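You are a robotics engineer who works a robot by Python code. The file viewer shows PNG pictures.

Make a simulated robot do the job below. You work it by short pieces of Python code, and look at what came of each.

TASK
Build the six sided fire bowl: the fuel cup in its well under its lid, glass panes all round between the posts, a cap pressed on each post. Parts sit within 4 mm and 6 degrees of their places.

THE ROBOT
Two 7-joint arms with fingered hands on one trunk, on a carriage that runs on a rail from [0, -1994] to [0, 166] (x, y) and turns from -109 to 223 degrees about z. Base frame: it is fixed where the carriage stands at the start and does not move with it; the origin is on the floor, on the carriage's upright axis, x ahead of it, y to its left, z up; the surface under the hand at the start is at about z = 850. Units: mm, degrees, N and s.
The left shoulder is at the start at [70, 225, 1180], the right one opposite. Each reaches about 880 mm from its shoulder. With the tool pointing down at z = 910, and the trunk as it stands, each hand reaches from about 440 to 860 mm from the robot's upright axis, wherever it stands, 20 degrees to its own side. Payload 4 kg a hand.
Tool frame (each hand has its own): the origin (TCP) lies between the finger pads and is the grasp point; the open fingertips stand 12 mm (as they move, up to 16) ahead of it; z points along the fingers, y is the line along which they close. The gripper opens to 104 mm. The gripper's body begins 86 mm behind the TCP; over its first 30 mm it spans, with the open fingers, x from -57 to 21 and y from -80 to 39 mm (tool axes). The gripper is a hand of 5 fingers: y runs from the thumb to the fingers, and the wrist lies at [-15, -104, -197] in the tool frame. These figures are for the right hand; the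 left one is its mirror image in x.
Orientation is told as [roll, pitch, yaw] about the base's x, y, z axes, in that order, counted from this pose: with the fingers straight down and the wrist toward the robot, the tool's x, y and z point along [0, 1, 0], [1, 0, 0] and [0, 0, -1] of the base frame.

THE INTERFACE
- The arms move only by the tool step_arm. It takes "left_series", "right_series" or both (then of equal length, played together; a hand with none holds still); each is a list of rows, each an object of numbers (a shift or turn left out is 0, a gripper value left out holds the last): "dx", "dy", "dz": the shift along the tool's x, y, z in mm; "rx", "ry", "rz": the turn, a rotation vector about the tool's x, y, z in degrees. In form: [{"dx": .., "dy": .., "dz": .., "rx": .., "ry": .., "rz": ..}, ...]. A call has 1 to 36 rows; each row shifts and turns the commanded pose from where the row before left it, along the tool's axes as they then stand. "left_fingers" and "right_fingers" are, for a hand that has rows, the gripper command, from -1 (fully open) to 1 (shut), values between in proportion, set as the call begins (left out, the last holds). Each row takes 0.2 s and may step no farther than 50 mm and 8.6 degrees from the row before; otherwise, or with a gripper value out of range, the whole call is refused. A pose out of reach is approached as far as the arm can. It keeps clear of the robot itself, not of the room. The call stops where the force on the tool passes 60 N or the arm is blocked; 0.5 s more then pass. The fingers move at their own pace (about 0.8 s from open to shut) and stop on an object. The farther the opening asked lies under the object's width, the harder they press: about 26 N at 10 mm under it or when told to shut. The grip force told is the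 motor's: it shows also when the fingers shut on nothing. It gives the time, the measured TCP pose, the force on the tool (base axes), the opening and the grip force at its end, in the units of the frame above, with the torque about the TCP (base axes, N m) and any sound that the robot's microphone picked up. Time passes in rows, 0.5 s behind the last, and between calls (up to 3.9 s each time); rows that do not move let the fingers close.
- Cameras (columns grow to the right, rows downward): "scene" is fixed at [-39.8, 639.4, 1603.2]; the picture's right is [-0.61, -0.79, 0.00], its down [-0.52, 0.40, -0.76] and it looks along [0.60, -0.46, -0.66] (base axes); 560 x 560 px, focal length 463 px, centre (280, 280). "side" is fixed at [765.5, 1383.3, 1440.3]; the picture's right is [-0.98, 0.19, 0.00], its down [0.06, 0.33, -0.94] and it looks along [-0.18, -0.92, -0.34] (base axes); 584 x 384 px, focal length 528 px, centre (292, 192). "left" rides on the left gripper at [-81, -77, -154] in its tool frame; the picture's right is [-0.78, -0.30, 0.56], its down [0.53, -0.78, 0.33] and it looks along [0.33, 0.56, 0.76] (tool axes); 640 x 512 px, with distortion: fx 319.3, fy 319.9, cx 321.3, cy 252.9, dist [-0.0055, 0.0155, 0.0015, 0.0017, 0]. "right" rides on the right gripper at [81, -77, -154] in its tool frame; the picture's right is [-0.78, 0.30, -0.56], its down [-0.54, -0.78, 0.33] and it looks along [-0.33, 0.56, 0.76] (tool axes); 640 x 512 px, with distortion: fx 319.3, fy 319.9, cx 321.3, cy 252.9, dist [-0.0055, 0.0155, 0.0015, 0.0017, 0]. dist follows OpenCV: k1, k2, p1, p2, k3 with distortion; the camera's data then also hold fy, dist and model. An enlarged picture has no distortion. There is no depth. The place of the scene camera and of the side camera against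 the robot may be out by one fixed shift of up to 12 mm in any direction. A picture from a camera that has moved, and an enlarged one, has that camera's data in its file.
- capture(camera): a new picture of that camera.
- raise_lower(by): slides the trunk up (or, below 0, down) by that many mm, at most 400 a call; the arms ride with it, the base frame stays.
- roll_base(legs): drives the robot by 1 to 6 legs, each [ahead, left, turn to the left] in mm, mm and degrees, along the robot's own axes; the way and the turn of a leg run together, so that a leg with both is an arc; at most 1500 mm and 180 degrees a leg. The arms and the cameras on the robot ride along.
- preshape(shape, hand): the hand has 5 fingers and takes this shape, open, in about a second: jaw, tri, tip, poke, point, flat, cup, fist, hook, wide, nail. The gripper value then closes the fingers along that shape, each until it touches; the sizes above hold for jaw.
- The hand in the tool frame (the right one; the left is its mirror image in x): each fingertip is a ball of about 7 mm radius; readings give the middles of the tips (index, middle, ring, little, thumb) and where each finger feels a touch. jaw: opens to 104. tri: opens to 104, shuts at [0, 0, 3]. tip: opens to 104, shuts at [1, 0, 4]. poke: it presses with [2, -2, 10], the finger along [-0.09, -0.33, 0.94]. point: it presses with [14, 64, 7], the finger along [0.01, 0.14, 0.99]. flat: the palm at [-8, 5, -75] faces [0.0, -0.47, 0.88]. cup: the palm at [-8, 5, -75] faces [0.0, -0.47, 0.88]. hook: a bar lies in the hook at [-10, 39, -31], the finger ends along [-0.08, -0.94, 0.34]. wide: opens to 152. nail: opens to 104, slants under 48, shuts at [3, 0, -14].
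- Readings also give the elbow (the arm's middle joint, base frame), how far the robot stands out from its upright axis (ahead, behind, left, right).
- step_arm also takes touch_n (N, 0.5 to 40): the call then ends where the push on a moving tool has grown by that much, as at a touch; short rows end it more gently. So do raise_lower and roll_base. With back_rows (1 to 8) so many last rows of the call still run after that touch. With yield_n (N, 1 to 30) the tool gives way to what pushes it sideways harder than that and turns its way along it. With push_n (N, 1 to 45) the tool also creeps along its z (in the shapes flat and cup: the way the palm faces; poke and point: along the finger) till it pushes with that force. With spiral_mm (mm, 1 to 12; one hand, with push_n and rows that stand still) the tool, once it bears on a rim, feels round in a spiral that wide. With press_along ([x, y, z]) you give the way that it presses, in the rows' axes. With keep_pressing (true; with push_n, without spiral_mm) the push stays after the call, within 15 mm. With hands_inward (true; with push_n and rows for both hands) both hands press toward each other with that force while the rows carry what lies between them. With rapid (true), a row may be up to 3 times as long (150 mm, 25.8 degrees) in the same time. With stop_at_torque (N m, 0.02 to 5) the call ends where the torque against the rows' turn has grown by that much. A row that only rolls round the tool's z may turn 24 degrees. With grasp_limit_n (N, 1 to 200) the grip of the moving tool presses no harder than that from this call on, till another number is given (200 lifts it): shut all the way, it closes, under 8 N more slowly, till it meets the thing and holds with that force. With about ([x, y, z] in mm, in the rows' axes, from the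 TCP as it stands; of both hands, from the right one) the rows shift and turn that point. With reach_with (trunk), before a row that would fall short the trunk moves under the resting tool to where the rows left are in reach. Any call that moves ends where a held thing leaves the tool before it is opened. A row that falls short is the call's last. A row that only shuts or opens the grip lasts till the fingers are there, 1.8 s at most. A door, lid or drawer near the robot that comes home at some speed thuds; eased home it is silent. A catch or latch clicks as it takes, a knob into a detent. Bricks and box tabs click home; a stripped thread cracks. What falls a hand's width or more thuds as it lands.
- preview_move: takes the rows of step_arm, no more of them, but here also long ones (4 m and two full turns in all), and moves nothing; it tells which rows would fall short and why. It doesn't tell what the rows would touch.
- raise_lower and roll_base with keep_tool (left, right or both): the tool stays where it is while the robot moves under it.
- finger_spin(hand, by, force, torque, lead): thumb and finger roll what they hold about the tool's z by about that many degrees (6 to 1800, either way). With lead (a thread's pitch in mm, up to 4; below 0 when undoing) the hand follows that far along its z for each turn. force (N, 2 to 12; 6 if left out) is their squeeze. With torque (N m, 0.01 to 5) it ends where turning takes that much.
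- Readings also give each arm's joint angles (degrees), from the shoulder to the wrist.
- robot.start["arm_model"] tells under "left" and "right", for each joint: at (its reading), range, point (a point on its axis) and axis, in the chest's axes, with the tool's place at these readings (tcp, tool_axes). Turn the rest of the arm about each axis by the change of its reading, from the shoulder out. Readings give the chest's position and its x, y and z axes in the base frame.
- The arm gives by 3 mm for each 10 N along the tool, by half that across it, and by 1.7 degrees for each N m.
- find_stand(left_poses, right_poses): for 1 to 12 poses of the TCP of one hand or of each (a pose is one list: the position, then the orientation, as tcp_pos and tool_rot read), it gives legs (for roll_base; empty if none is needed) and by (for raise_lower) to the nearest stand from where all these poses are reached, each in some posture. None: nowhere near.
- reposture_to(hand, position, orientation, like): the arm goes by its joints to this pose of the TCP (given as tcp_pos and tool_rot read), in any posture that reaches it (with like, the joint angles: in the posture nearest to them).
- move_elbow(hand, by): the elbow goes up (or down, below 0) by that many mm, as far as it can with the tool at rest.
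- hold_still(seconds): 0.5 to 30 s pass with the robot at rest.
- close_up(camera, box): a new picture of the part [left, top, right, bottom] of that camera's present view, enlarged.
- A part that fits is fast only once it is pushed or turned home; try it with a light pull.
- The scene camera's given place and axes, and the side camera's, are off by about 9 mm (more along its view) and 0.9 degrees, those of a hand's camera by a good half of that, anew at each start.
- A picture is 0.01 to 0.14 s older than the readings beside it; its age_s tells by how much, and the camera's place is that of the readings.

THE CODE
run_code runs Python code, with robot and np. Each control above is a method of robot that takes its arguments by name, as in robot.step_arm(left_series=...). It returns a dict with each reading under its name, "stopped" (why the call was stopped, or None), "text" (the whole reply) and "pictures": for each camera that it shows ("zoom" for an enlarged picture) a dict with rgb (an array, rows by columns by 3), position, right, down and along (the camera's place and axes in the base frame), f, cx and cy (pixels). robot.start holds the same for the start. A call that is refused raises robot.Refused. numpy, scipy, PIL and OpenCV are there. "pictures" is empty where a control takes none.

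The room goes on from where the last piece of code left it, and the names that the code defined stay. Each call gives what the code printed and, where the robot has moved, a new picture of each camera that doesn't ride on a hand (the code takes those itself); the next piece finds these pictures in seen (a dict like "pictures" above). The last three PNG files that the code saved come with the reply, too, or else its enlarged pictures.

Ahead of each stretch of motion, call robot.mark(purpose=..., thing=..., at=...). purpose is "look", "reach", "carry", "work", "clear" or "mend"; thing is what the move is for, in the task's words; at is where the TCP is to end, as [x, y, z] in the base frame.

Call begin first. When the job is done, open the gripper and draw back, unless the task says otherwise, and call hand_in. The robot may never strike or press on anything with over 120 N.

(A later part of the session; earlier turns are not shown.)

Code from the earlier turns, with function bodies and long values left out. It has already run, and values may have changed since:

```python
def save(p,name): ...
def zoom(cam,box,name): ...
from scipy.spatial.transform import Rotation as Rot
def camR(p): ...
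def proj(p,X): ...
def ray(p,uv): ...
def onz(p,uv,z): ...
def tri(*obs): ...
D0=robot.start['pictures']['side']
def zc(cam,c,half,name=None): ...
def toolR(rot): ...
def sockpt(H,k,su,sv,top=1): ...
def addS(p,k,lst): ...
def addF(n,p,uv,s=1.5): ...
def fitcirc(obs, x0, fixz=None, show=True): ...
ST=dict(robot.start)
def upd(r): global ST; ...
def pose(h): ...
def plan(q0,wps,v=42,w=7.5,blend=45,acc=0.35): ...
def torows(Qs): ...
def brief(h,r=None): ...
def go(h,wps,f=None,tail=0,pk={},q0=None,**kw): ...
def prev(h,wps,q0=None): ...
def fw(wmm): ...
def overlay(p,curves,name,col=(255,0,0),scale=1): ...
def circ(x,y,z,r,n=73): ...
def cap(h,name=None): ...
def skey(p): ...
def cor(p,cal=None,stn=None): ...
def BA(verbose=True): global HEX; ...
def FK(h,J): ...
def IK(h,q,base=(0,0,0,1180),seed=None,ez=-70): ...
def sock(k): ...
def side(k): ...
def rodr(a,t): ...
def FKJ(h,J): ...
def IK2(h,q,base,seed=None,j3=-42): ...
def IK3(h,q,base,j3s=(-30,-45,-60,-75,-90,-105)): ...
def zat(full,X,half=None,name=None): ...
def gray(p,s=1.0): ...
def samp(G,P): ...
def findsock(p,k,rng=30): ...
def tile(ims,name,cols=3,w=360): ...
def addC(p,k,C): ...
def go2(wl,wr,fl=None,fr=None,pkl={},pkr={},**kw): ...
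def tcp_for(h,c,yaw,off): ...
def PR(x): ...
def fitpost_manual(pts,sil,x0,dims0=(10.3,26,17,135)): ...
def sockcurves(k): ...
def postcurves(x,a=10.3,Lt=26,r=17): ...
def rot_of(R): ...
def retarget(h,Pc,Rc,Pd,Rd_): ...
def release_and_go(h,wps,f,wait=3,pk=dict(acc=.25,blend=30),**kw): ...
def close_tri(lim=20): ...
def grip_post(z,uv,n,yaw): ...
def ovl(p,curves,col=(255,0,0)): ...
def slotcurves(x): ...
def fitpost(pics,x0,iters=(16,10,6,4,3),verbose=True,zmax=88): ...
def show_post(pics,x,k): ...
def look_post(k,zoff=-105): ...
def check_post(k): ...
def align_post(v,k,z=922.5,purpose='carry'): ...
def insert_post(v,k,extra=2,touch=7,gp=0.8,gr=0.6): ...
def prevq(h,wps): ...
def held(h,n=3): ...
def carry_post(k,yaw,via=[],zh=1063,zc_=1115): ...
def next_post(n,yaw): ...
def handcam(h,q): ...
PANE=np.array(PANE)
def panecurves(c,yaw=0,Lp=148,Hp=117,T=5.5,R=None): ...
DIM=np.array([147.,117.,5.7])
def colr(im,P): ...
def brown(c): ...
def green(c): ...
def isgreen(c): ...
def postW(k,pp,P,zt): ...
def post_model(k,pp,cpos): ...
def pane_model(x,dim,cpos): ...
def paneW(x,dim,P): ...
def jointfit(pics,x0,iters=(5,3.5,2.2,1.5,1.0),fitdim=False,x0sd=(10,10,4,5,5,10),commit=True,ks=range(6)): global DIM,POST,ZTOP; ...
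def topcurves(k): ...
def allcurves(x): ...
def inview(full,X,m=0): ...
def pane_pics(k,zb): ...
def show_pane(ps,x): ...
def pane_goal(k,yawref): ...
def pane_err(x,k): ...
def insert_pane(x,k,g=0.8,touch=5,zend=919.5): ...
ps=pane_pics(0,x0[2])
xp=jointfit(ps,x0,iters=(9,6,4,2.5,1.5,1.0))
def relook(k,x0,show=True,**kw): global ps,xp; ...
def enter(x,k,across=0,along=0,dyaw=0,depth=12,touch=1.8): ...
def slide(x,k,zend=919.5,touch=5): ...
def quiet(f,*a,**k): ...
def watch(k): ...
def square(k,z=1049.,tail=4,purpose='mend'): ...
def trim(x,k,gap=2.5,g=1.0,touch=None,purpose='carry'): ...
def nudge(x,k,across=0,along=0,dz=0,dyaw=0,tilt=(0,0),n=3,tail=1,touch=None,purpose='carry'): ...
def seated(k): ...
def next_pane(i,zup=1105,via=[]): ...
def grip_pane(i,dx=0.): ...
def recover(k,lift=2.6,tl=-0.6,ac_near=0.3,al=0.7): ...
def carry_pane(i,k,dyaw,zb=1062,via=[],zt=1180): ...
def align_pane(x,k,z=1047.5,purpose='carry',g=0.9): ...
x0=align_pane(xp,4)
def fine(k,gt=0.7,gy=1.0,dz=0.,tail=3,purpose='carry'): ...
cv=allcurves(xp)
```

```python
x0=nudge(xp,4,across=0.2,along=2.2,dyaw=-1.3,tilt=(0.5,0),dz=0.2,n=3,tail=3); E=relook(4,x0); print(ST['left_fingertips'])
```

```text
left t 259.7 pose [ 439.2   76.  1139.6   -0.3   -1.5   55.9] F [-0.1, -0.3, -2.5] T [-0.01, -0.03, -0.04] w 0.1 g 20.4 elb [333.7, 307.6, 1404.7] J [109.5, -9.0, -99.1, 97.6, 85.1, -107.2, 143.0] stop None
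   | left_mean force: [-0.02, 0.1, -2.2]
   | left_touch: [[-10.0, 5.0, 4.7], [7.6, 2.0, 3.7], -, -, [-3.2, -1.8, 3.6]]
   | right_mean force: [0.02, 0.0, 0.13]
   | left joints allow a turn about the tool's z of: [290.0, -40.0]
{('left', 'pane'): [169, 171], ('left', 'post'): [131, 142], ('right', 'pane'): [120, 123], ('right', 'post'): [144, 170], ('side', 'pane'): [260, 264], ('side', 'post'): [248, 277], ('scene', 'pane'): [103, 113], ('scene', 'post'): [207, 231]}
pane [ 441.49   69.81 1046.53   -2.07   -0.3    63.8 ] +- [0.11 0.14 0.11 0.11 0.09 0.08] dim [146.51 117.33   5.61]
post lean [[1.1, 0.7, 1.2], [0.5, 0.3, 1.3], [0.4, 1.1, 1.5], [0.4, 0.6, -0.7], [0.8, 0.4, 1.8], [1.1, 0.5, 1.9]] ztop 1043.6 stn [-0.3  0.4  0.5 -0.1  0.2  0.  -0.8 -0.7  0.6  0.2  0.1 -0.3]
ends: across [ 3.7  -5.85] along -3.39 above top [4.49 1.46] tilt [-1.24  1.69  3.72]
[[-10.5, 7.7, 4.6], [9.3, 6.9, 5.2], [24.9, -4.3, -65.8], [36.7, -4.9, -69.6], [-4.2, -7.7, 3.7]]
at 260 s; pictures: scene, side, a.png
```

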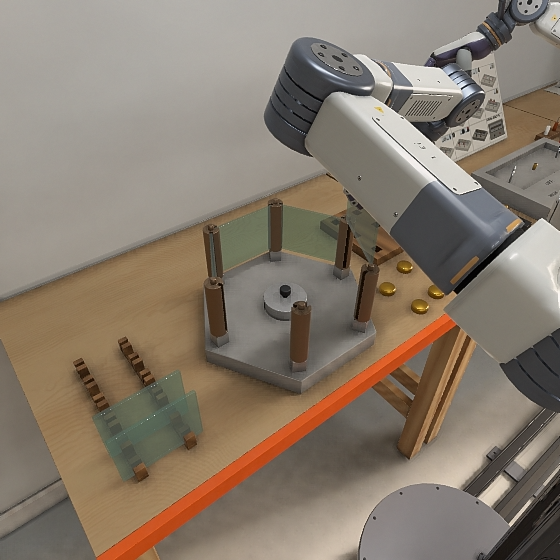

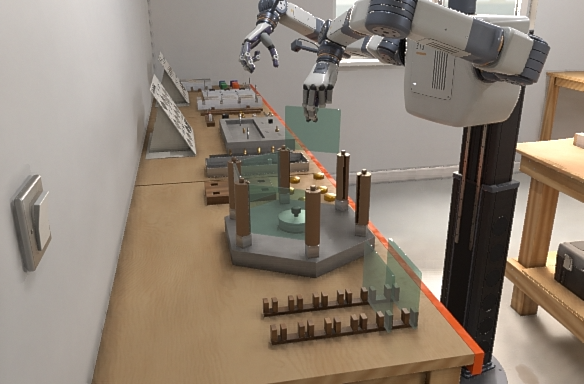

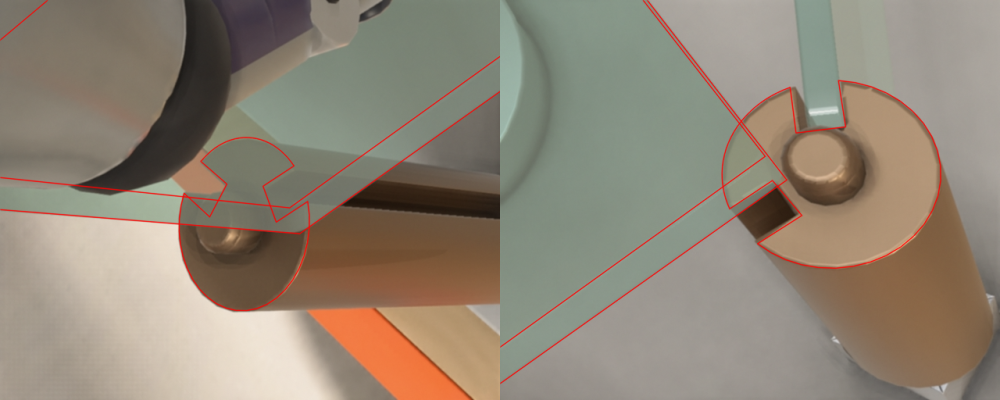

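```python
q=pose('left'); a=q.copy(); a[2]+=2.0; robot.mark(purpose='mend',thing='glass pane',at=[float(u) for u in a[:3]])
r=upd(robot.step_arm(left_series=torows(np.array([q,a]))+[{'dx':0}]*4,grasp_limit_n=12)); xp[2]+=2; watch(4)
r=upd(robot.hold_still(seconds=0.8)); watch(4); pane_err(xp,4)
cv=allcurves(xp); tile([ovl(p,cv) for p in ps[:2]],'a.png',cols=2,w=500)
```

```text
t 260.9 g 12.3 pane [ 441.55   67.91 1048.76   -3.8    -1.14   58.75] across [-4.52 -1.09] along -4.4 tips [[-9.7, 8.5], [9.1, 6.8], [24.9, -4.3], [36.7, -4.9], [-2.1, -8.5]] [True, True, False, False, True]
t 261.7 g 11.7 pane [ 441.14   68.73 1048.74   -3.45   -0.9    56.99] across [-6.35  1.63] along -3.7 tips [[-9.7, 8.5], [10.5, 8.4], [24.9, -4.3], [36.7, -4.9], [-0.7, -7.6]] [True, True, False, False, True]
ends: across [-6.35  1.63] along -3.71 above top [8.61 1.89] tilt [-2.56  2.47 -3.18]
at 262 s; pictures: scene, side, a.png
```

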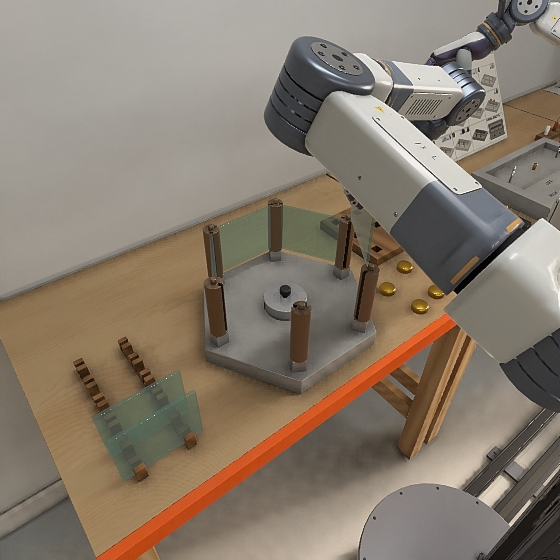

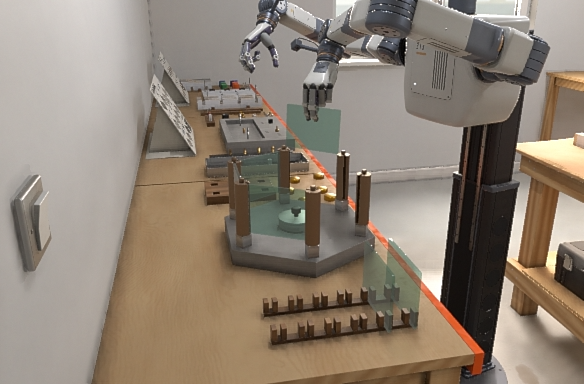

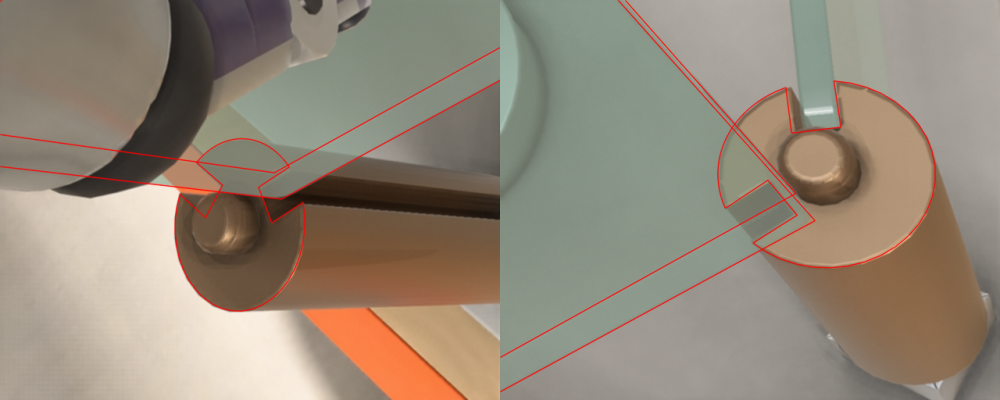

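```python
for i in range(2):
    r=upd(robot.hold_still(seconds=0.8)); watch(4)
pane_err(xp,4); cv=allcurves(xp); tile([ovl(p,cv) for p in ps[:2]],'a.png',cols=2,w=400)
```

```text
t 262.5 g 11.9 pane [ 440.91   68.65 1048.85   -3.56   -0.91   55.9 ] across [-7.91  2.82] along -3.6 tips [[-9.7, 8.5], [10.5, 8.4], [24.9, -4.3], [36.7, -4.9], [-0.7, -7.6]] [True, True, False, False, True]
t 263.3 g 11.7 pane [ 440.86   68.5  1048.91   -3.65   -0.94   55.53] across [-8.57  3.16] along -3.6 tips [[-10.4, 6.8], [10.5, 8.4], [24.9, -4.3], [36.7, -4.9], [-0.7, -7.6]] [True, True, False, False, True]
ends: across [-8.57  3.16] along -3.59 above top [9.11 1.84] tilt [-2.74  2.59 -4.66]
at 263 s; pictures: scene, side, a.png
```

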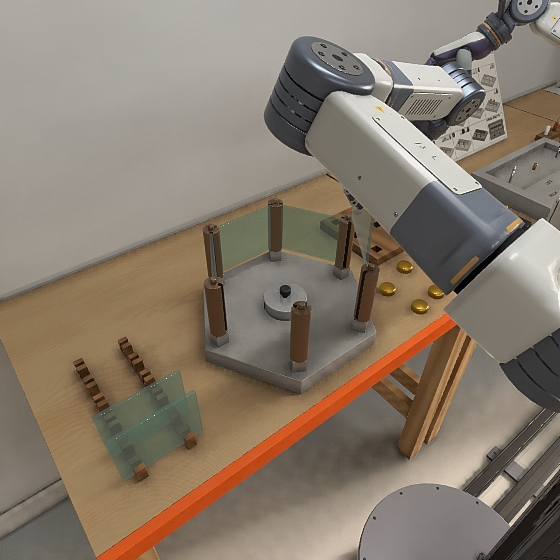

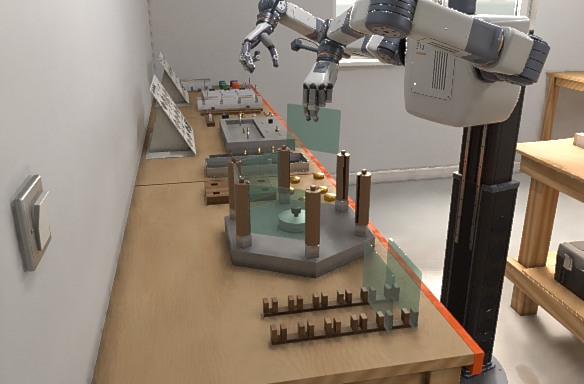

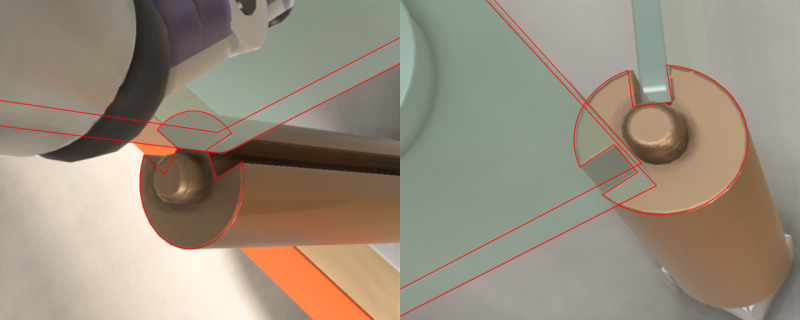

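```python
xp[5]-=0.2
E=square(4,z=1048.,tail=4); print(ST['left_fingertips'])
```

```text
left t 265.8 pose [ 437.1   73.7 1140.9    2.9   -4.1   60.5] F [0.7, 0.2, -2.0] T [-0.02, 0.01, -0.01] w 0.1 g 11.7 elb [330.9, 283.5, 1404.8] J [110.3, -12.6, -100.2, 92.5, 89.0, -110.8, 144.2] stop None
   | left_mean force: [0.27, 0.14, -2.59]
   | left_touch: [[-8.7, 1.9, 3.9], [9.1, 3.1, 3.8], -, -, [-1.0, -2.9, 4.2]]
   | right_mean force: [-0.1, -0.21, 0.15]
   | left joints allow a turn about the tool's z of: [270.0, -40.0]
{('left', 'pane'): [105, 130], ('left', 'post'): [135, 145], ('right', 'pane'): [115, 119], ('right', 'post'): [153, 185], ('side', 'pane'): [255, 258], ('side', 'post'): [239, 274], ('scene', 'pane'): [100, 105], ('scene', 'post'): [204, 229]}
pane [ 437.34   73.85 1047.8     0.31   -0.19   59.39] +- [0.11 0.15 0.11 0.11 0.09 0.08] dim [146.51 117.33   5.61]
post lean [[1.1, 1.0, 1.1], [0.3, 0.4, 1.9], [0.5, 1.2, 0.2], [0.4, 0.6, -0.7], [0.8, 0.4, 2.0], [1.2, 0.7, 2.0]] ztop 1043.6 stn [ 0.5  0.3 -0.  -0.1  0.4  0.2 -0.6 -0.4  0.8  0.2  0.1 -0.2]
ends: across [-0.72  1.19] along 2.16 above top [4.22 4.21] tilt [-0.01 -0.36 -0.75]
[[-8.9, 6.2, 3.5], [9.8, 8.0, 4.1], [24.9, -4.3, -65.8], [36.7, -4.9, -69.6], [-1.1, -8.6, 3.2]]
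at 266 s; pictures: scene, side, a.png
```

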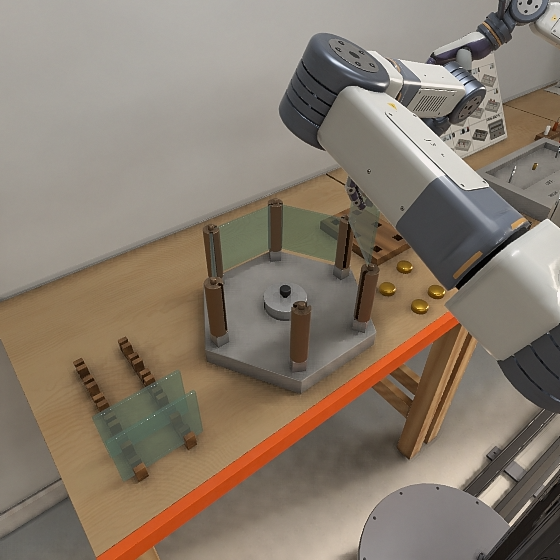

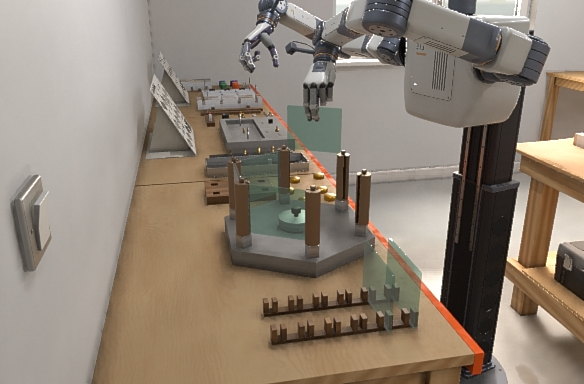

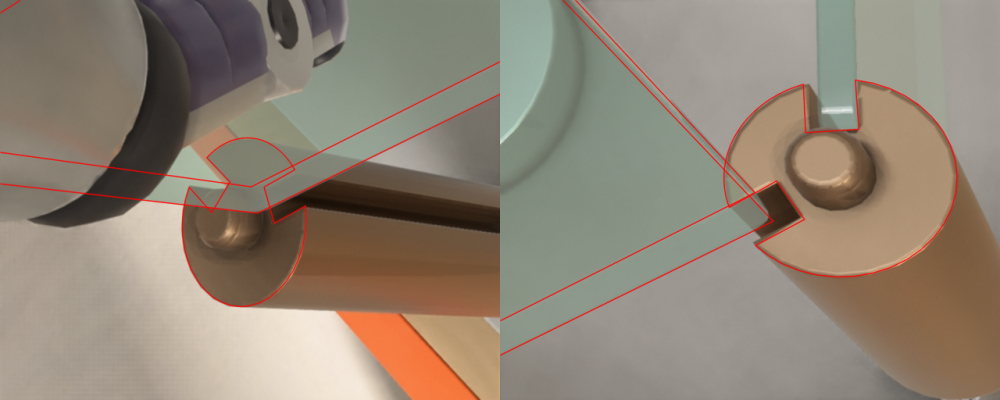

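```python
x0=nudge(xp,4,across=-0.1,along=-1.2,dyaw=0.8,dz=-1.8,n=2,tail=3); E=relook(4,x0); print(ST['left_fingertips'])
```

```text
left t 266.9 pose [ 438.9   74.3 1138.8    2.9   -4.    61.2] F [-0.3, 0.7, -1.9] T [0.01, 0.04, 0.01] w 0.1 g 12.7 elb [333.1, 280.5, 1403.5] J [110.1, -12.9, -100.4, 91.8, 89.1, -110.9, 144.6] stop None
   | left_mean force: [0.1, -0.13, -2.39]
   | left_touch: [[-9.2, 1.4, 3.9], [9.0, 3.5, 4.1], -, -, [-1.8, -2.9, 3.6]]
   | right_mean force: [-0.29, 0.1, -0.23]
   | left joints allow a turn about the tool's z of: [270.0, -30.0]
{('left', 'pane'): [98, 124], ('left', 'post'): [148, 160], ('right', 'pane'): [128, 129], ('right', 'post'): [157, 182], ('side', 'pane'): [263, 263], ('side', 'post'): [240, 272], ('scene', 'pane'): [109, 113], ('scene', 'post'): [207, 233]}
pane [ 438.57   73.22 1046.09    0.37   -0.18   60.18] +- [0.11 0.15 0.11 0.11 0.09 0.08] dim [146.51 117.33   5.61]
post lean [[1.0, 0.8, 1.1], [0.4, 0.4, 1.9], [0.5, 1.1, 0.2], [0.4, 0.5, -0.8], [0.8, 0.5, 1.9], [1.1, 0.8, 2.2]] ztop 1043.6 stn [ 0.9 -0.7  0.3 -0.1  0.4  0.3 -0.7 -0.5  0.8  0.2  0.1 -0.3]
ends: across [0.38 0.19] along 0.74 above top [2.45 2.51] tilt [ 0.02 -0.41  0.07]
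[[-8.9, 6.2, 3.5], [9.8, 8.0, 4.1], [24.9, -4.3, -65.8], [36.7, -4.9, -69.6], [-1.1, -8.6, 3.2]]
at 267 s; pictures: scene, side, a.png
```

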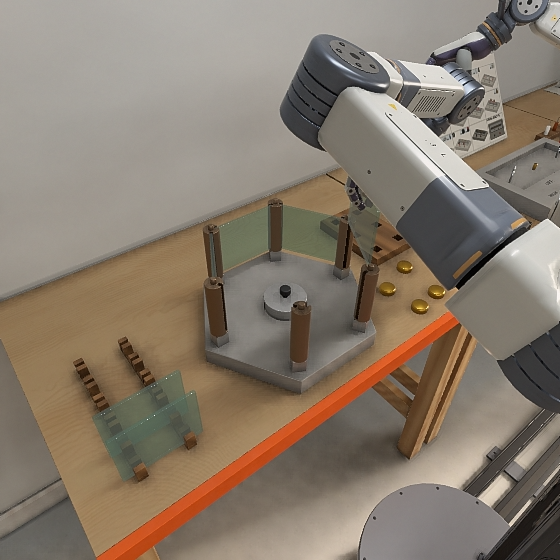

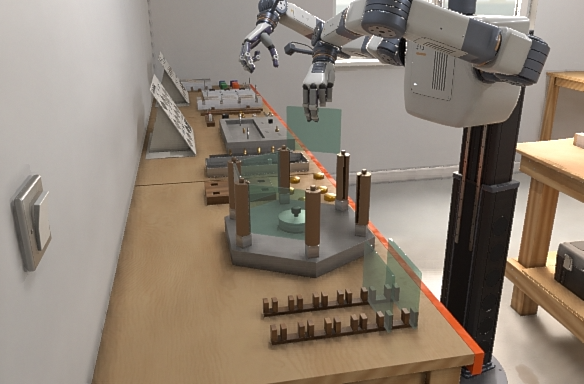

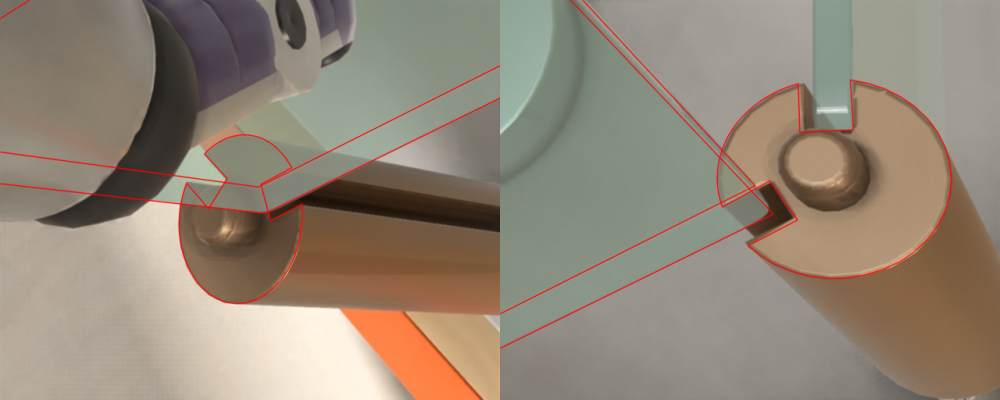

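```python
x0=enter(xp,4,along=-0.25,depth=7,touch=1.6); E=relook(4,x0)
```

```text
left t 269.0 pose [ 436.7   73.1 1128.7    2.9   -4.    61.2] F [-0.5, 0.1, -2.0] T [-0.02, 0.02, 0.03] w 0.1 g 12.1 elb [341.1, 283.7, 1382.1] J [105.9, -12.7, -99.1, 92.1, 85.4, -113.4, 145.3] stop None
   | left_touch: [[-8.1, 2.1, 4.8], [9.1, 1.5, 4.5], -, -, [0.0, -4.5, 3.2]]
   | left joints allow a turn about the tool's z of: [270.0, -30.0]
{('left', 'pane'): [91, 121], ('left', 'post'): [137, 153], ('right', 'pane'): [133, 137], ('right', 'post'): [148, 172], ('side', 'pane'): [250, 255], ('side', 'post'): [233, 267], ('scene', 'pane'): [92, 94], ('scene', 'post'): [208, 232]}
pane [ 438.03   72.78 1035.17    0.6    -0.49   59.48] +- [0.12 0.16 0.12 0.11 0.1  0.08] dim [146.51 117.33   5.61]
post lean [[1.0, 0.8, 1.1], [0.4, 0.4, 1.9], [0.5, 1.1, 0.1], [0.4, 0.4, -0.8], [0.9, 0.5, 2.1], [1.1, 0.7, 2.0]] ztop 1043.6 stn [ 0.5 -0.1  0.5 -0.   0.4  0.2 -0.7 -0.7  0.7  0.2  0.1 -0.3]
ends: across [-1.12  0.42] along 1.01 above top [-8.29 -8.59] tilt [-0.12 -0.77 -0.6 ]
at 269 s; pictures: scene, side, a.png
```

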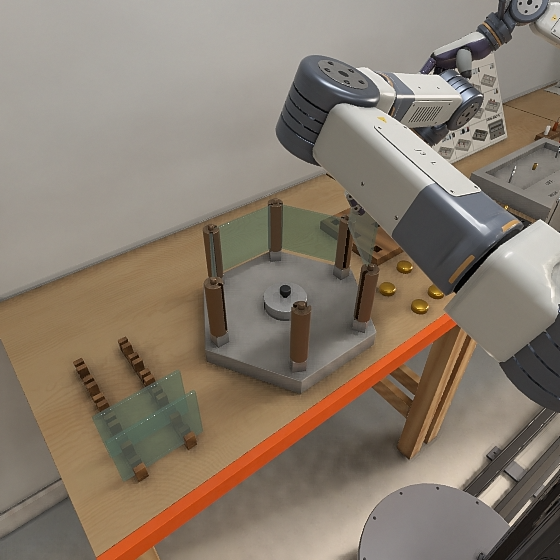

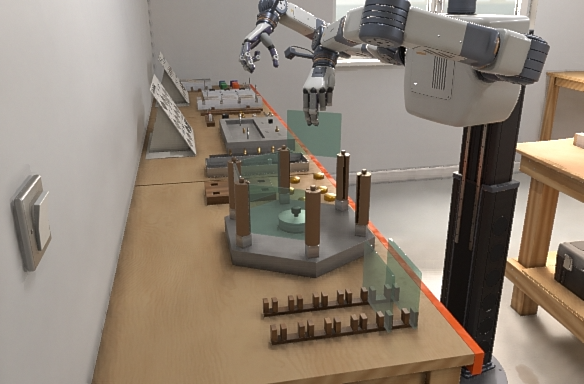

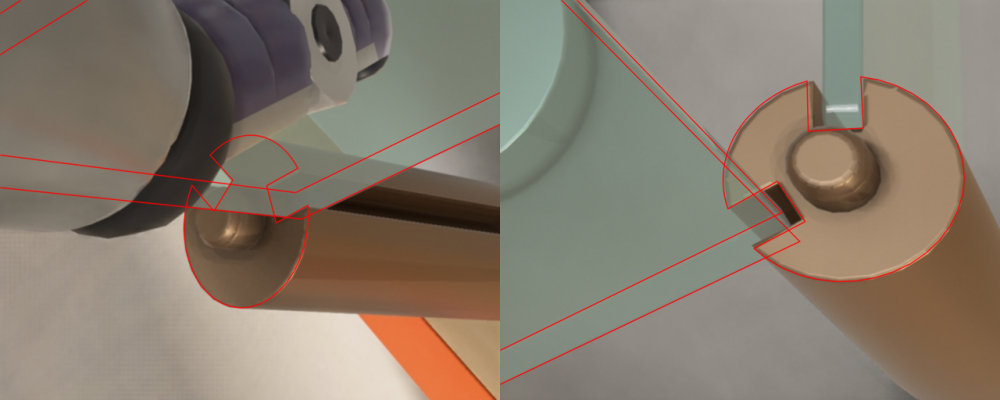

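```python
q=pose('left'); b=q.copy(); b[2]-=115
if prevq('left',[b]):
    x0=slide(xp,4,touch=4); print(x0); seated(4)
```

```text
['every row is in reach']
left t 274.7 pose [ 438.1   73.4 1018.4    2.9   -3.4   61.9] F [0.0, 0.1, -1.6] T [-0.02, -0.01, -0.02] w 0.1 g 11.8 elb [348.5, 287.2, 1278.1] J [86.9, -12.9, -102.4, 89.7, 68.4, -114.5, 146.9] stop stopped in row 25 (left hand): the force on the tool changed by as much as was asked; the commanded pose now lies on the row's line, as far along as the tool got
   | left_touch: [[-7.6, 2.6, 3.5], [9.6, 1.8, 4.1], -, -, [-0.4, -4.2, 3.7]]
   | left joints allow a turn about the tool's z of: [300.0, -30.0]
   | stopped in row 25 (left hand): the force on the tool changed by as much as was asked; the commanded pose now lies on the row's line, as far along as the tool got
[438.51  72.38 924.87   0.     0.    59.98]
at 275 s; pictures: scene, side, a.png
```

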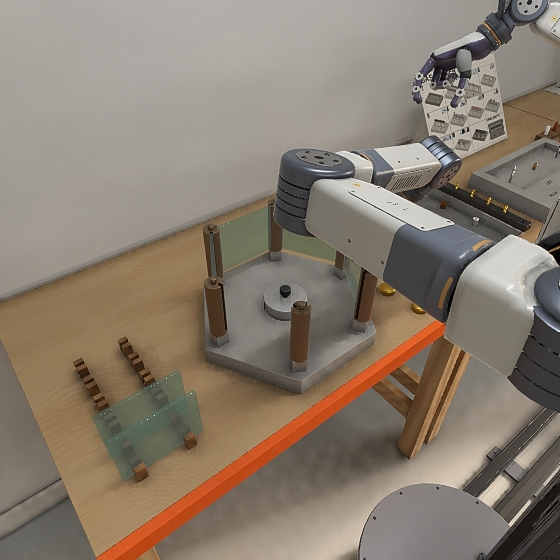

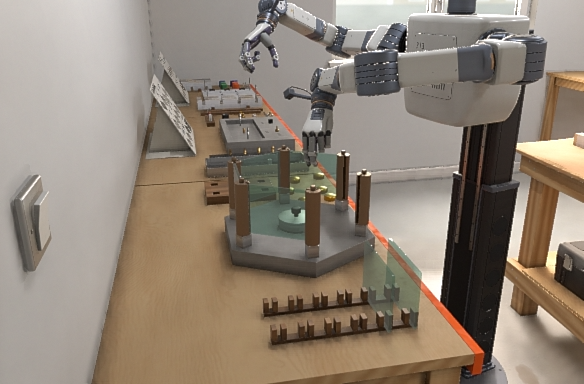

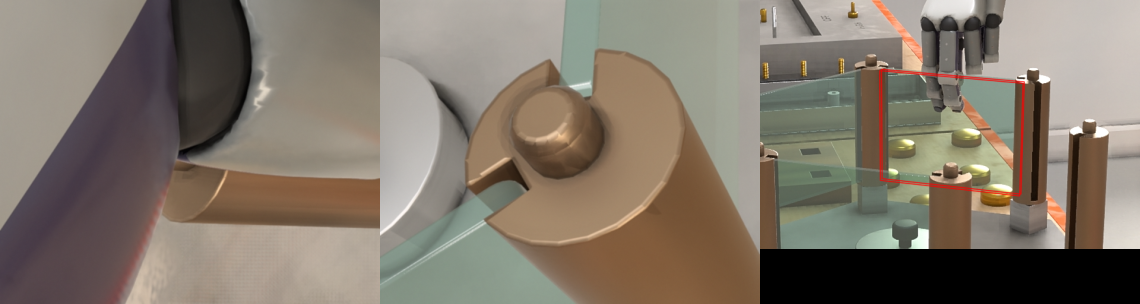

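```python
def next_pane(i,zup=1105,via=[]):
    q=pose('left'); g=PANE[i][:2]+[0.5,0.6]
    robot.mark(purpose='reach',thing='glass pane',at=[float(g[0]),float(g[1]),951])
    wps=[[q[0],q[1],zup,q[3]*.5,q[4]*.5,q[5],24]]+via+[[*g,1090,0,0,0,42],[*g,950.5,0,0,0,17]]
    if not prevq('left',wps): return False
    release_and_go('left',wps,fw(29),wait=2)
    Lx=cap('left'); z=zc('left',(400,290),130); d=zat(D0,[g[0],556,960],60); cs=panecurves([*PANE[i][:2],857.5],Lp=146.5)
    tile([ovl(z,cs),ovl(d,cs)],'a.png',cols=2,w=500); return True
if next_pane(4,via=[[470,290,1110,0,0,25,42]]):
    q=pose('left'); prevq('left',[[q[0],q[1],1180,0,0,0],[*side(3),1180,0,0,0],[*side(3),1018,0,0,0]]); prevq('left',[[q[0],q[1],1180,0,0,0],[450,330,1180,0,0,0],[*side(3),1180,0,0,0],[*side(3),1018,0,0,0]])
```

```text
['every row is in reach']
left t 281.3 pose [429.2 557.2 950.4  -0.1  -0.1  -0.1] F [0.6, 0.0, -0.4] T [0.02, 0.01, -0.04] w 28.6 g 0.0 elb [42.8, 630.6, 1285.2] J [89.6, 72.5, -115.9, 102.0, 64.8, -29.7, 29.5] stop None
   | left joints allow a turn about the tool's z of: [0.0, -160.0]
['every row is in reach']
['every row is in reach']
at 281 s; pictures: scene, side, a.png
```

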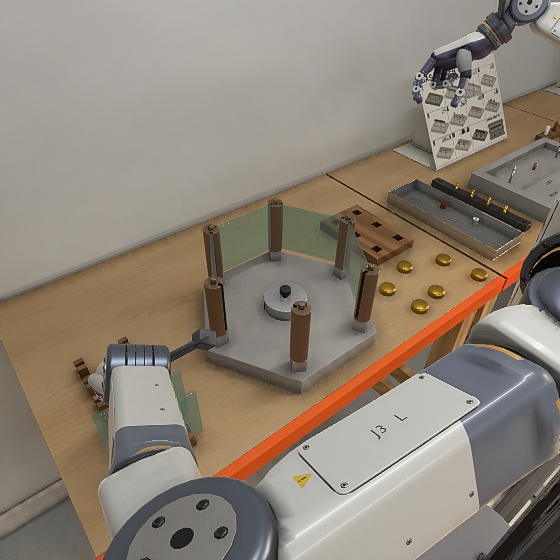

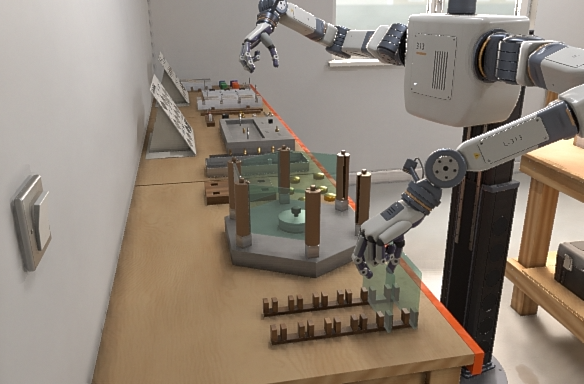

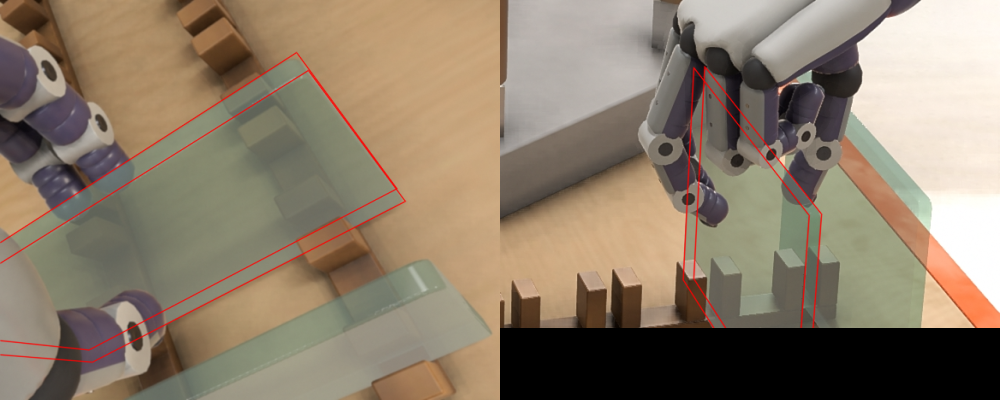

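```python
def grip_pane(i,dx=0.):
    q=pose('left'); a=q.copy(); a[0]+=dx
    rows=torows(np.array([q,a]))+[{'dx':0}]*6
    r=upd(robot.step_arm(left_series=rows,left_fingers=1,grasp_limit_n=12)); brief('left',r)
grip_pane(4)
if held('left') and ST['left_grasp_force']>8:
    x0=carry_pane(4,3,0,via=[[430,330,1180,0,0,0,36]])
    if x0 is not None: E=relook(3,x0,iters=(9,6,4,2.5,1.5,1.0)); show_pane(ps,xp); print(ST['left_fingertips'])
```

```text
left t 283.8 pose [429.5 557.2 950.3  -0.1  -0.1  -0.1] F [0.2, 0.3, 0.1] T [-0.06, -0.04, 0.0] w 1.1 g 11.8 elb [42.8, 630.6, 1285.2] J [89.6, 72.5, -115.9, 101.9, 64.8, -29.6, 29.6] stop None
   | left_mean force: [0.01, -0.17, -0.09]
   | left_touch: [[-9.2, 3.2, 4.4], [9.3, 3.1, 3.7], -, -, [0.3, -2.9, 3.3]]
   | right_mean force: [0.15, -0.01, 0.01]
   | left joints allow a turn about the tool's z of: [0.0, -160.0]
['every row is in reach']
left t 289.5 pose [ 367.6  196.2 1154.3    0.    -0.1   -0.1] F [-0.1, 0.2, -3.0] T [-0.01, 0.02, -0.01] w 1.0 g 12.1 elb [229.5, 523.4, 1420.1] J [115.2, 32.2, -100.6, 138.6, 68.6, -77.7, 96.2] stop None
   | left_mean force: [-0.09, -0.44, -2.51]
   | left_touch: [[-9.0, 2.9, 5.0], [8.9, 3.0, 4.0], -, -, [0.1, -2.8, 2.7]]
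   | right_mean force: [-0.24, -0.05, 0.09]
   | left joints allow a turn about the tool's z of: [250.0, -130.0]
{('left', 'pane'): [129, 132], ('left', 'post'): [125, 143], ('right', 'post'): [86, 96], ('side', 'pane'): [284, 286], ('side', 'post'): [281, 322], ('scene', 'post'): [79, 83]}
pane [ 364.89  195.5  1061.6     0.5     1.52    0.14] +- [0.14 0.33 0.17 0.15 0.12 0.06] dim [146.52 117.33   5.61]
post lean [[0.9, 0.8, 1.1], [-0.1, 0.5, 1.9], [0.5, 1.2, 0.1], [0.5, 0.5, 0.3], [0.8, 0.2, 1.7], [1.2, 0.7, 2.1]] ztop 1043.5 stn [ 0.7 -0.3  1.5  0.1  0.2  0.   0.2 -0.7  0.7  0.2  0.1 -0.1]
ends: across [-2.3  -2.44] along -0.84 above top [17.43 18.72] tilt [0.5  1.52 0.06]
[[-8.7, 6.9, 3.8], [9.6, 6.3, 4.3], [25.1, -4.7, -64.6], [37.1, -5.3, -70.6], [-0.1, -7.9, 2.9]]
at 290 s; pictures: scene, side, a.png, b.png
```

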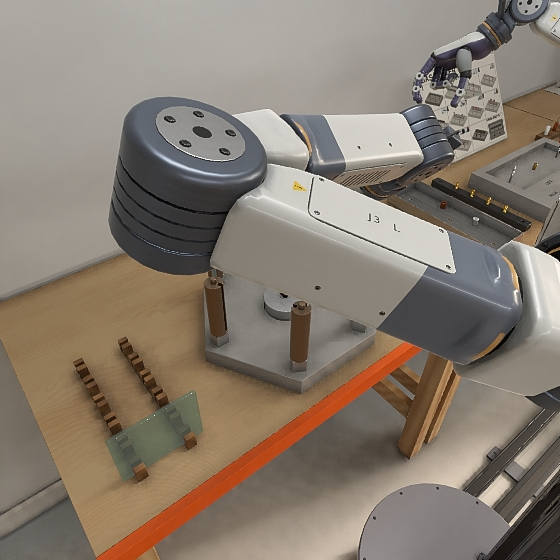

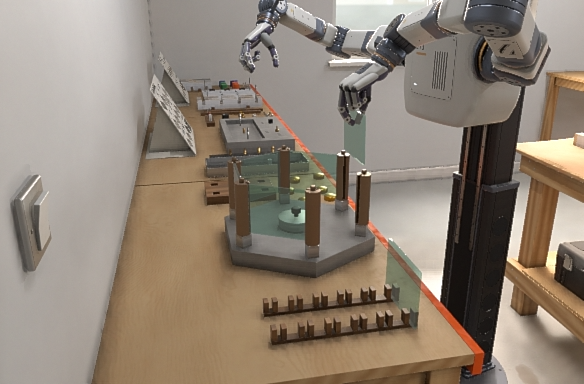

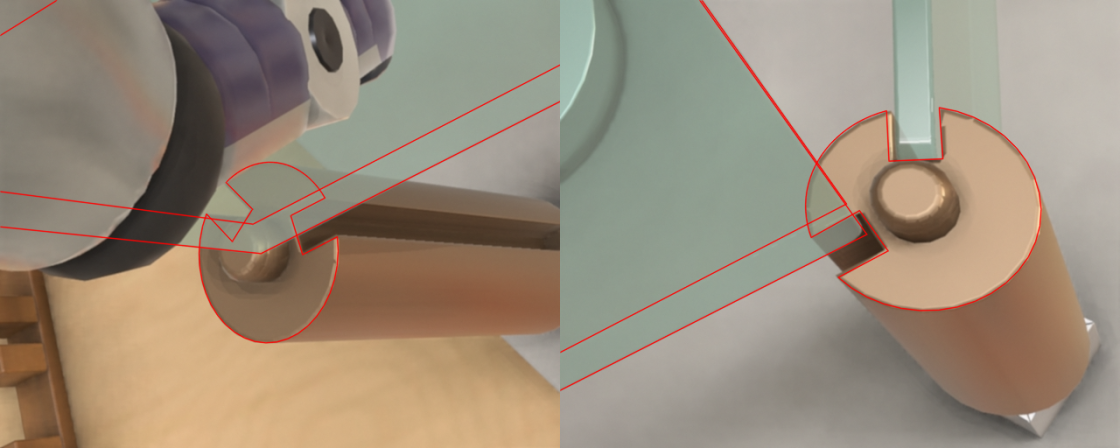

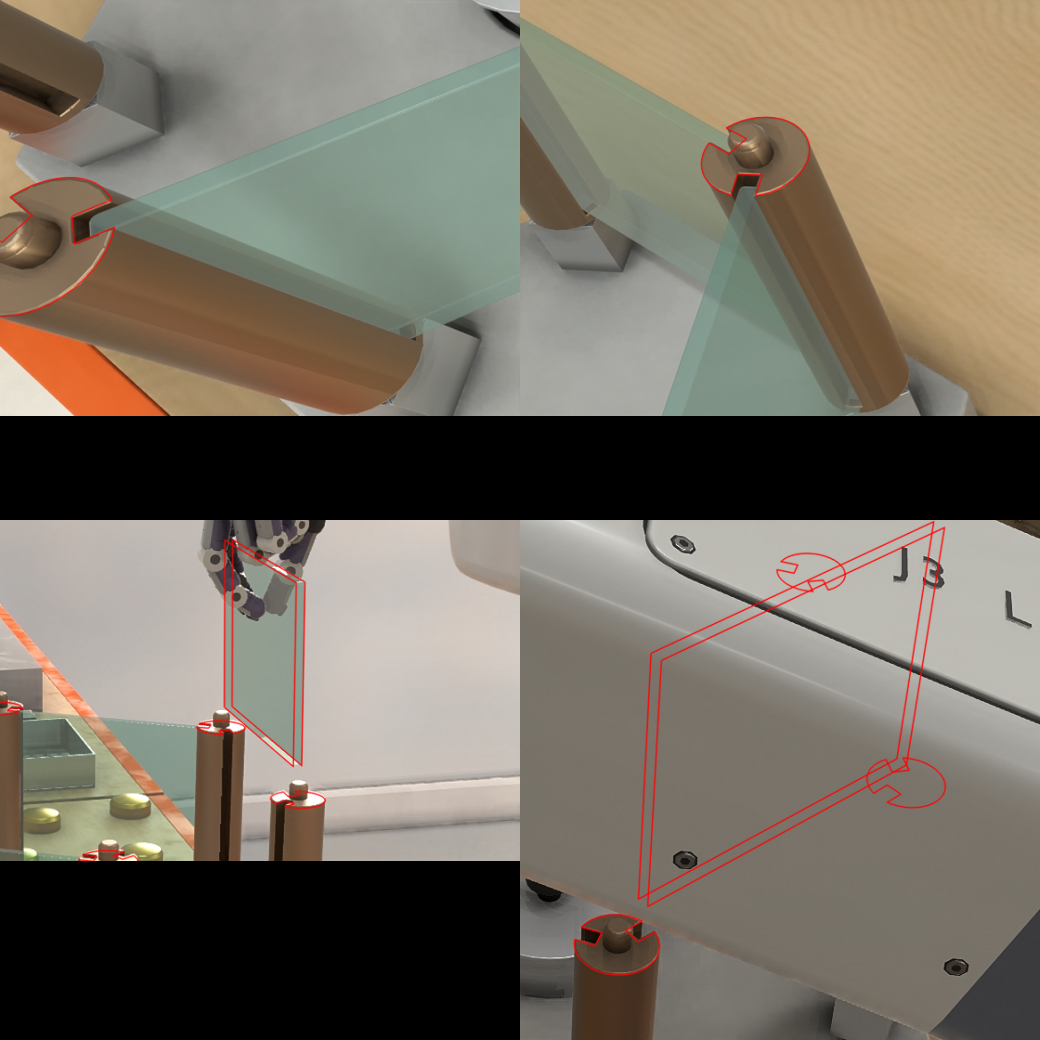

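```python
print(pose('left'),pose('right'),xp)
```

```text
[ 367.6  196.2 1154.3    0.    -0.1   -0.1] [ 524.2 -207.3 1237.7   33.2    5.1   15.2] [ 364.89  195.5  1061.6     0.5     1.52    0.14]
at 290 s; pictures: none, as the robot has not moved
```

```python
x0=align_pane(xp,3); E=relook(3,x0); print(xp)
```

```text
to [ 367.6   198.14 1140.23   -0.45   -1.47   -0.15]
left t 291.4 pose [ 366.9  198.6 1139.3   -0.3   -1.4    0. ] F [-0.2, 0.2, -3.4] T [-0.01, 0.03, 0.0] w 1.0 g 12.4 elb [232.3, 524.6, 1410.5] J [113.3, 32.6, -102.3, 139.9, 64.0, -77.7, 98.0] stop None
   | left_mean force: [-0.14, -0.62, -2.53]
   | left_touch: [[-9.0, 2.6, 3.5], [8.9, 2.5, 3.8], -, -, [-0.3, -2.9, 3.3]]
   | right_mean force: [0.01, -0.1, 0.13]
   | left joints allow a turn about the tool's z of: [250.0, -120.0]
{('left', 'pane'): [130, 131], ('left', 'post'): [134, 143], ('right', 'post'): [89, 96], ('side', 'pane'): [280, 284], ('side', 'post'): [323, 373], ('scene', 'post'): [64, 67]}
pane [ 366.22  197.92 1047.37    0.56    0.93    0.21] +- [0.13 0.32 0.18 0.15 0.12 0.07] dim [146.52 117.33   5.61]
post lean [[0.7, 0.9, 1.1], [-0.4, 0.5, 1.9], [0.4, 1.2, 0.1], [0.6, 0.5, 1.2], [0.5, -0.0, 1.2], [1.2, 0.6, 2.1]] ztop 1043.4 stn [-0.  -0.1  0.6  0.2  0.3  0.   0.3 -0.8  0.8  0.1  0.1 -0.1]
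ends: across [-0.58 -1.22] along 1.67 above top [3.27 4.72] tilt [0.56 0.93 0.25]
[ 366.22  197.92 1047.37    0.56    0.93    0.21]
at 291 s; pictures: scene, side, a.png
```

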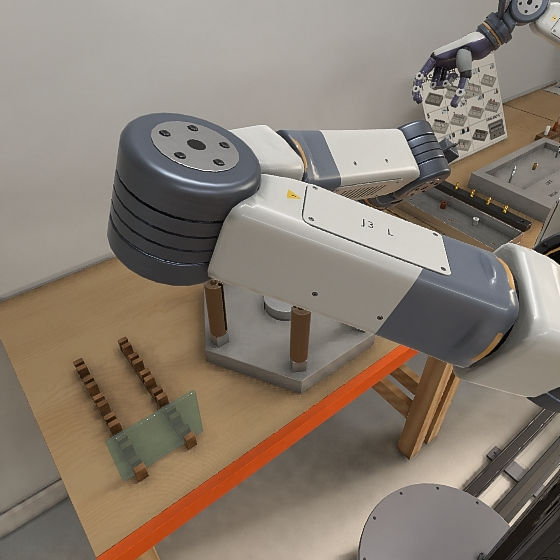

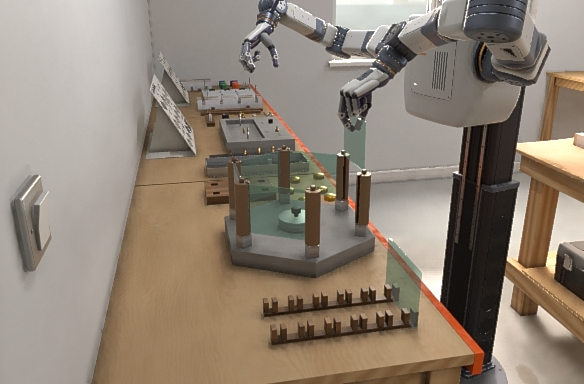

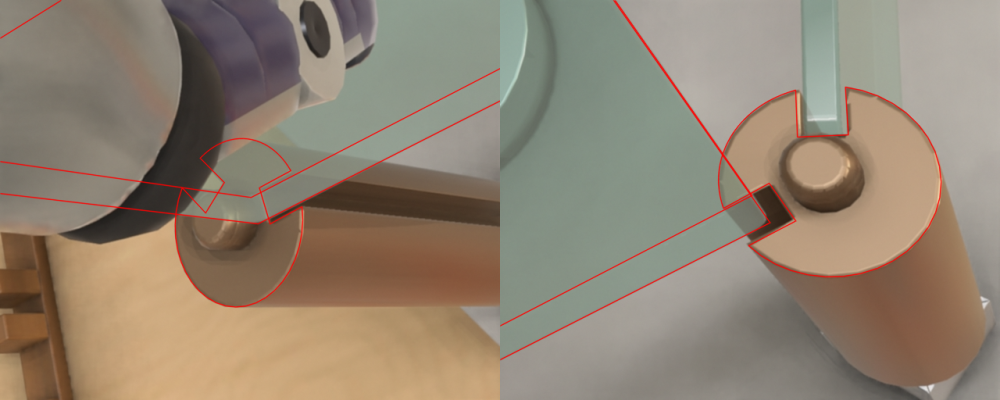

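```python
E=fine(3,gt=0.8,dz=-0.5); print(xp)
```

```text
fix 1.0 -1.17 -0.25
left t 292.5 pose [ 368.9  197.4 1139.8   -0.3   -1.4    0. ] F [0.3, 0.5, -3.1] T [0.01, 0.03, 0.0] w 1.0 g 11.9 elb [229.3, 526.7, 1408.2] J [113.3, 32.4, -102.3, 139.6, 64.0, -77.6, 97.8] stop None
   | left_mean force: [-0.07, -0.02, -2.48]
   | left_touch: [[-9.1, 2.6, 4.4], [9.2, 3.3, 3.3], -, -, [-0.2, -3.0, 2.6]]
   | right_mean force: [-0.35, 0.02, 0.18]
   | left joints allow a turn about the tool's z of: [250.0, -120.0]
{('left', 'pane'): [131, 131], ('left', 'post'): [130, 140], ('right', 'post'): [88, 96], ('side', 'pane'): [288, 293], ('side', 'post'): [322, 371], ('scene', 'post'): [67, 71]}
pane [ 368.05  197.09 1047.72    0.58    0.79    0.21] +- [0.13 0.32 0.17 0.15 0.12 0.06] dim [146.52 117.33   5.61]
post lean [[0.6, 1.0, 1.1], [-0.7, 0.5, 1.9], [0.4, 1.3, 0.1], [0.5, 0.5, 1.7], [0.4, -0.2, 1.1], [1.1, 0.6, 2.2]] ztop 1043.3 stn [ 0.8 -0.6  0.9  0.2  0.2  0.   0.4 -0.7  0.7  0.1  0.1 -0. ]
ends: across [1.33 0.66] along 0.91 above top [3.71 5.19] tilt [0.58 0.79 0.27]
[ 368.05  197.09 1047.72    0.58    0.79    0.21]
at 293 s; pictures: scene, side, a.png
```

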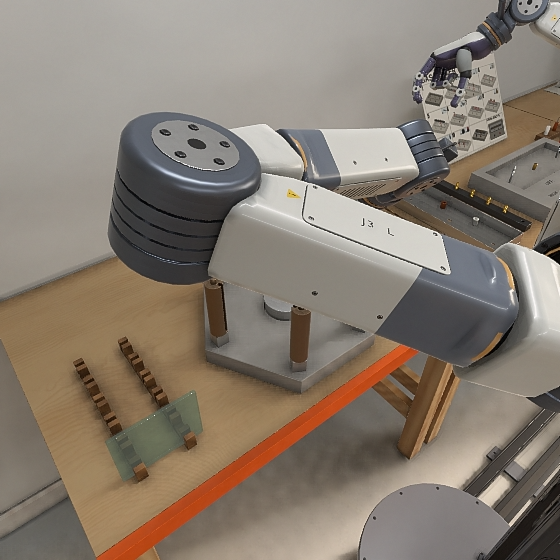

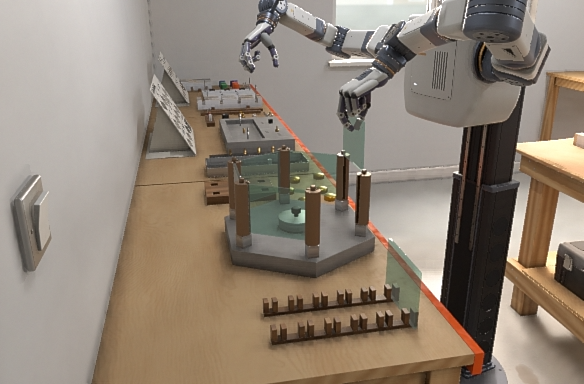

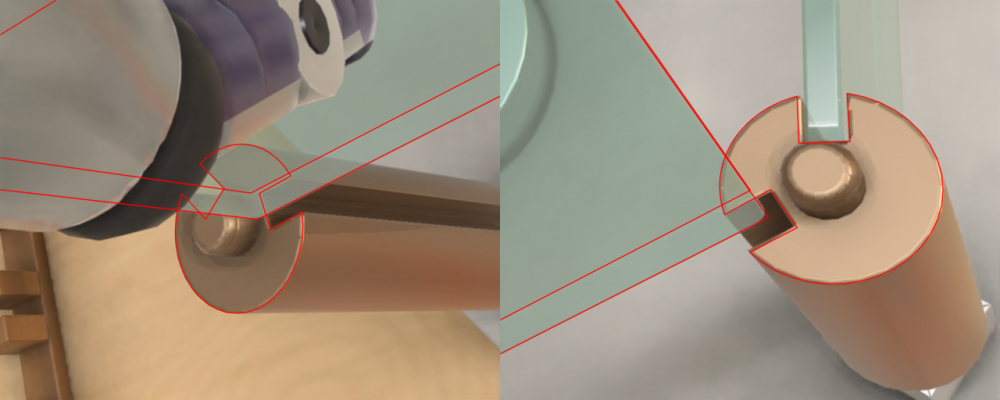

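```python
x0=nudge(xp,3,across=-0.6,along=-0.2,dz=-1.6,dyaw=-0.25,n=2,tail=3); E=relook(3,x0)
```

```text
left t 293.6 pose [ 367.3  198.5 1139.9   -0.2   -1.3   -0.5] F [-0.6, 0.4, -1.7] T [0.0, -0.01, 0.01] w 1.0 g 12.4 elb [232.4, 526.6, 1406.7] J [113.0, 32.6, -102.4, 139.9, 63.5, -77.4, 97.6] stop None
   | left_mean force: [-0.1, 0.2, -2.27]
   | left_touch: [[-8.9, 2.7, 3.9], [9.5, 2.8, 4.1], -, -, [-0.4, -2.9, 3.1]]
   | right_mean force: [0.35, -0.15, -0.25]
   | left joints allow a turn about the tool's z of: [250.0, -120.0]
{('left', 'pane'): [132, 132], ('left', 'post'): [130, 138], ('right', 'post'): [88, 96], ('side', 'pane'): [282, 289], ('side', 'post'): [318, 371], ('scene', 'post'): [62, 67]}
pane [ 366.71  197.16 1045.84    0.57    1.06   -0.3 ] +- [0.13 0.32 0.18 0.15 0.12 0.06] dim [146.52 117.33   5.61]
post lean [[0.6, 1.1, 1.1], [-0.7, 0.5, 1.9], [0.4, 1.3, 0.1], [0.5, 0.6, 1.9], [0.5, -0.1, 1.2], [1.2, 0.6, 2.2]] ztop 1043.2 stn [ 0.6 -1.9  0.3  0.1  0.3 -0.1  0.4 -0.5  0.6  0.1  0.1 -0. ]
ends: across [-0.71 -0.05] along 0.93 above top [1.88 3.33] tilt [ 0.57  1.06 -0.25]
at 294 s; pictures: scene, side, a.png
```

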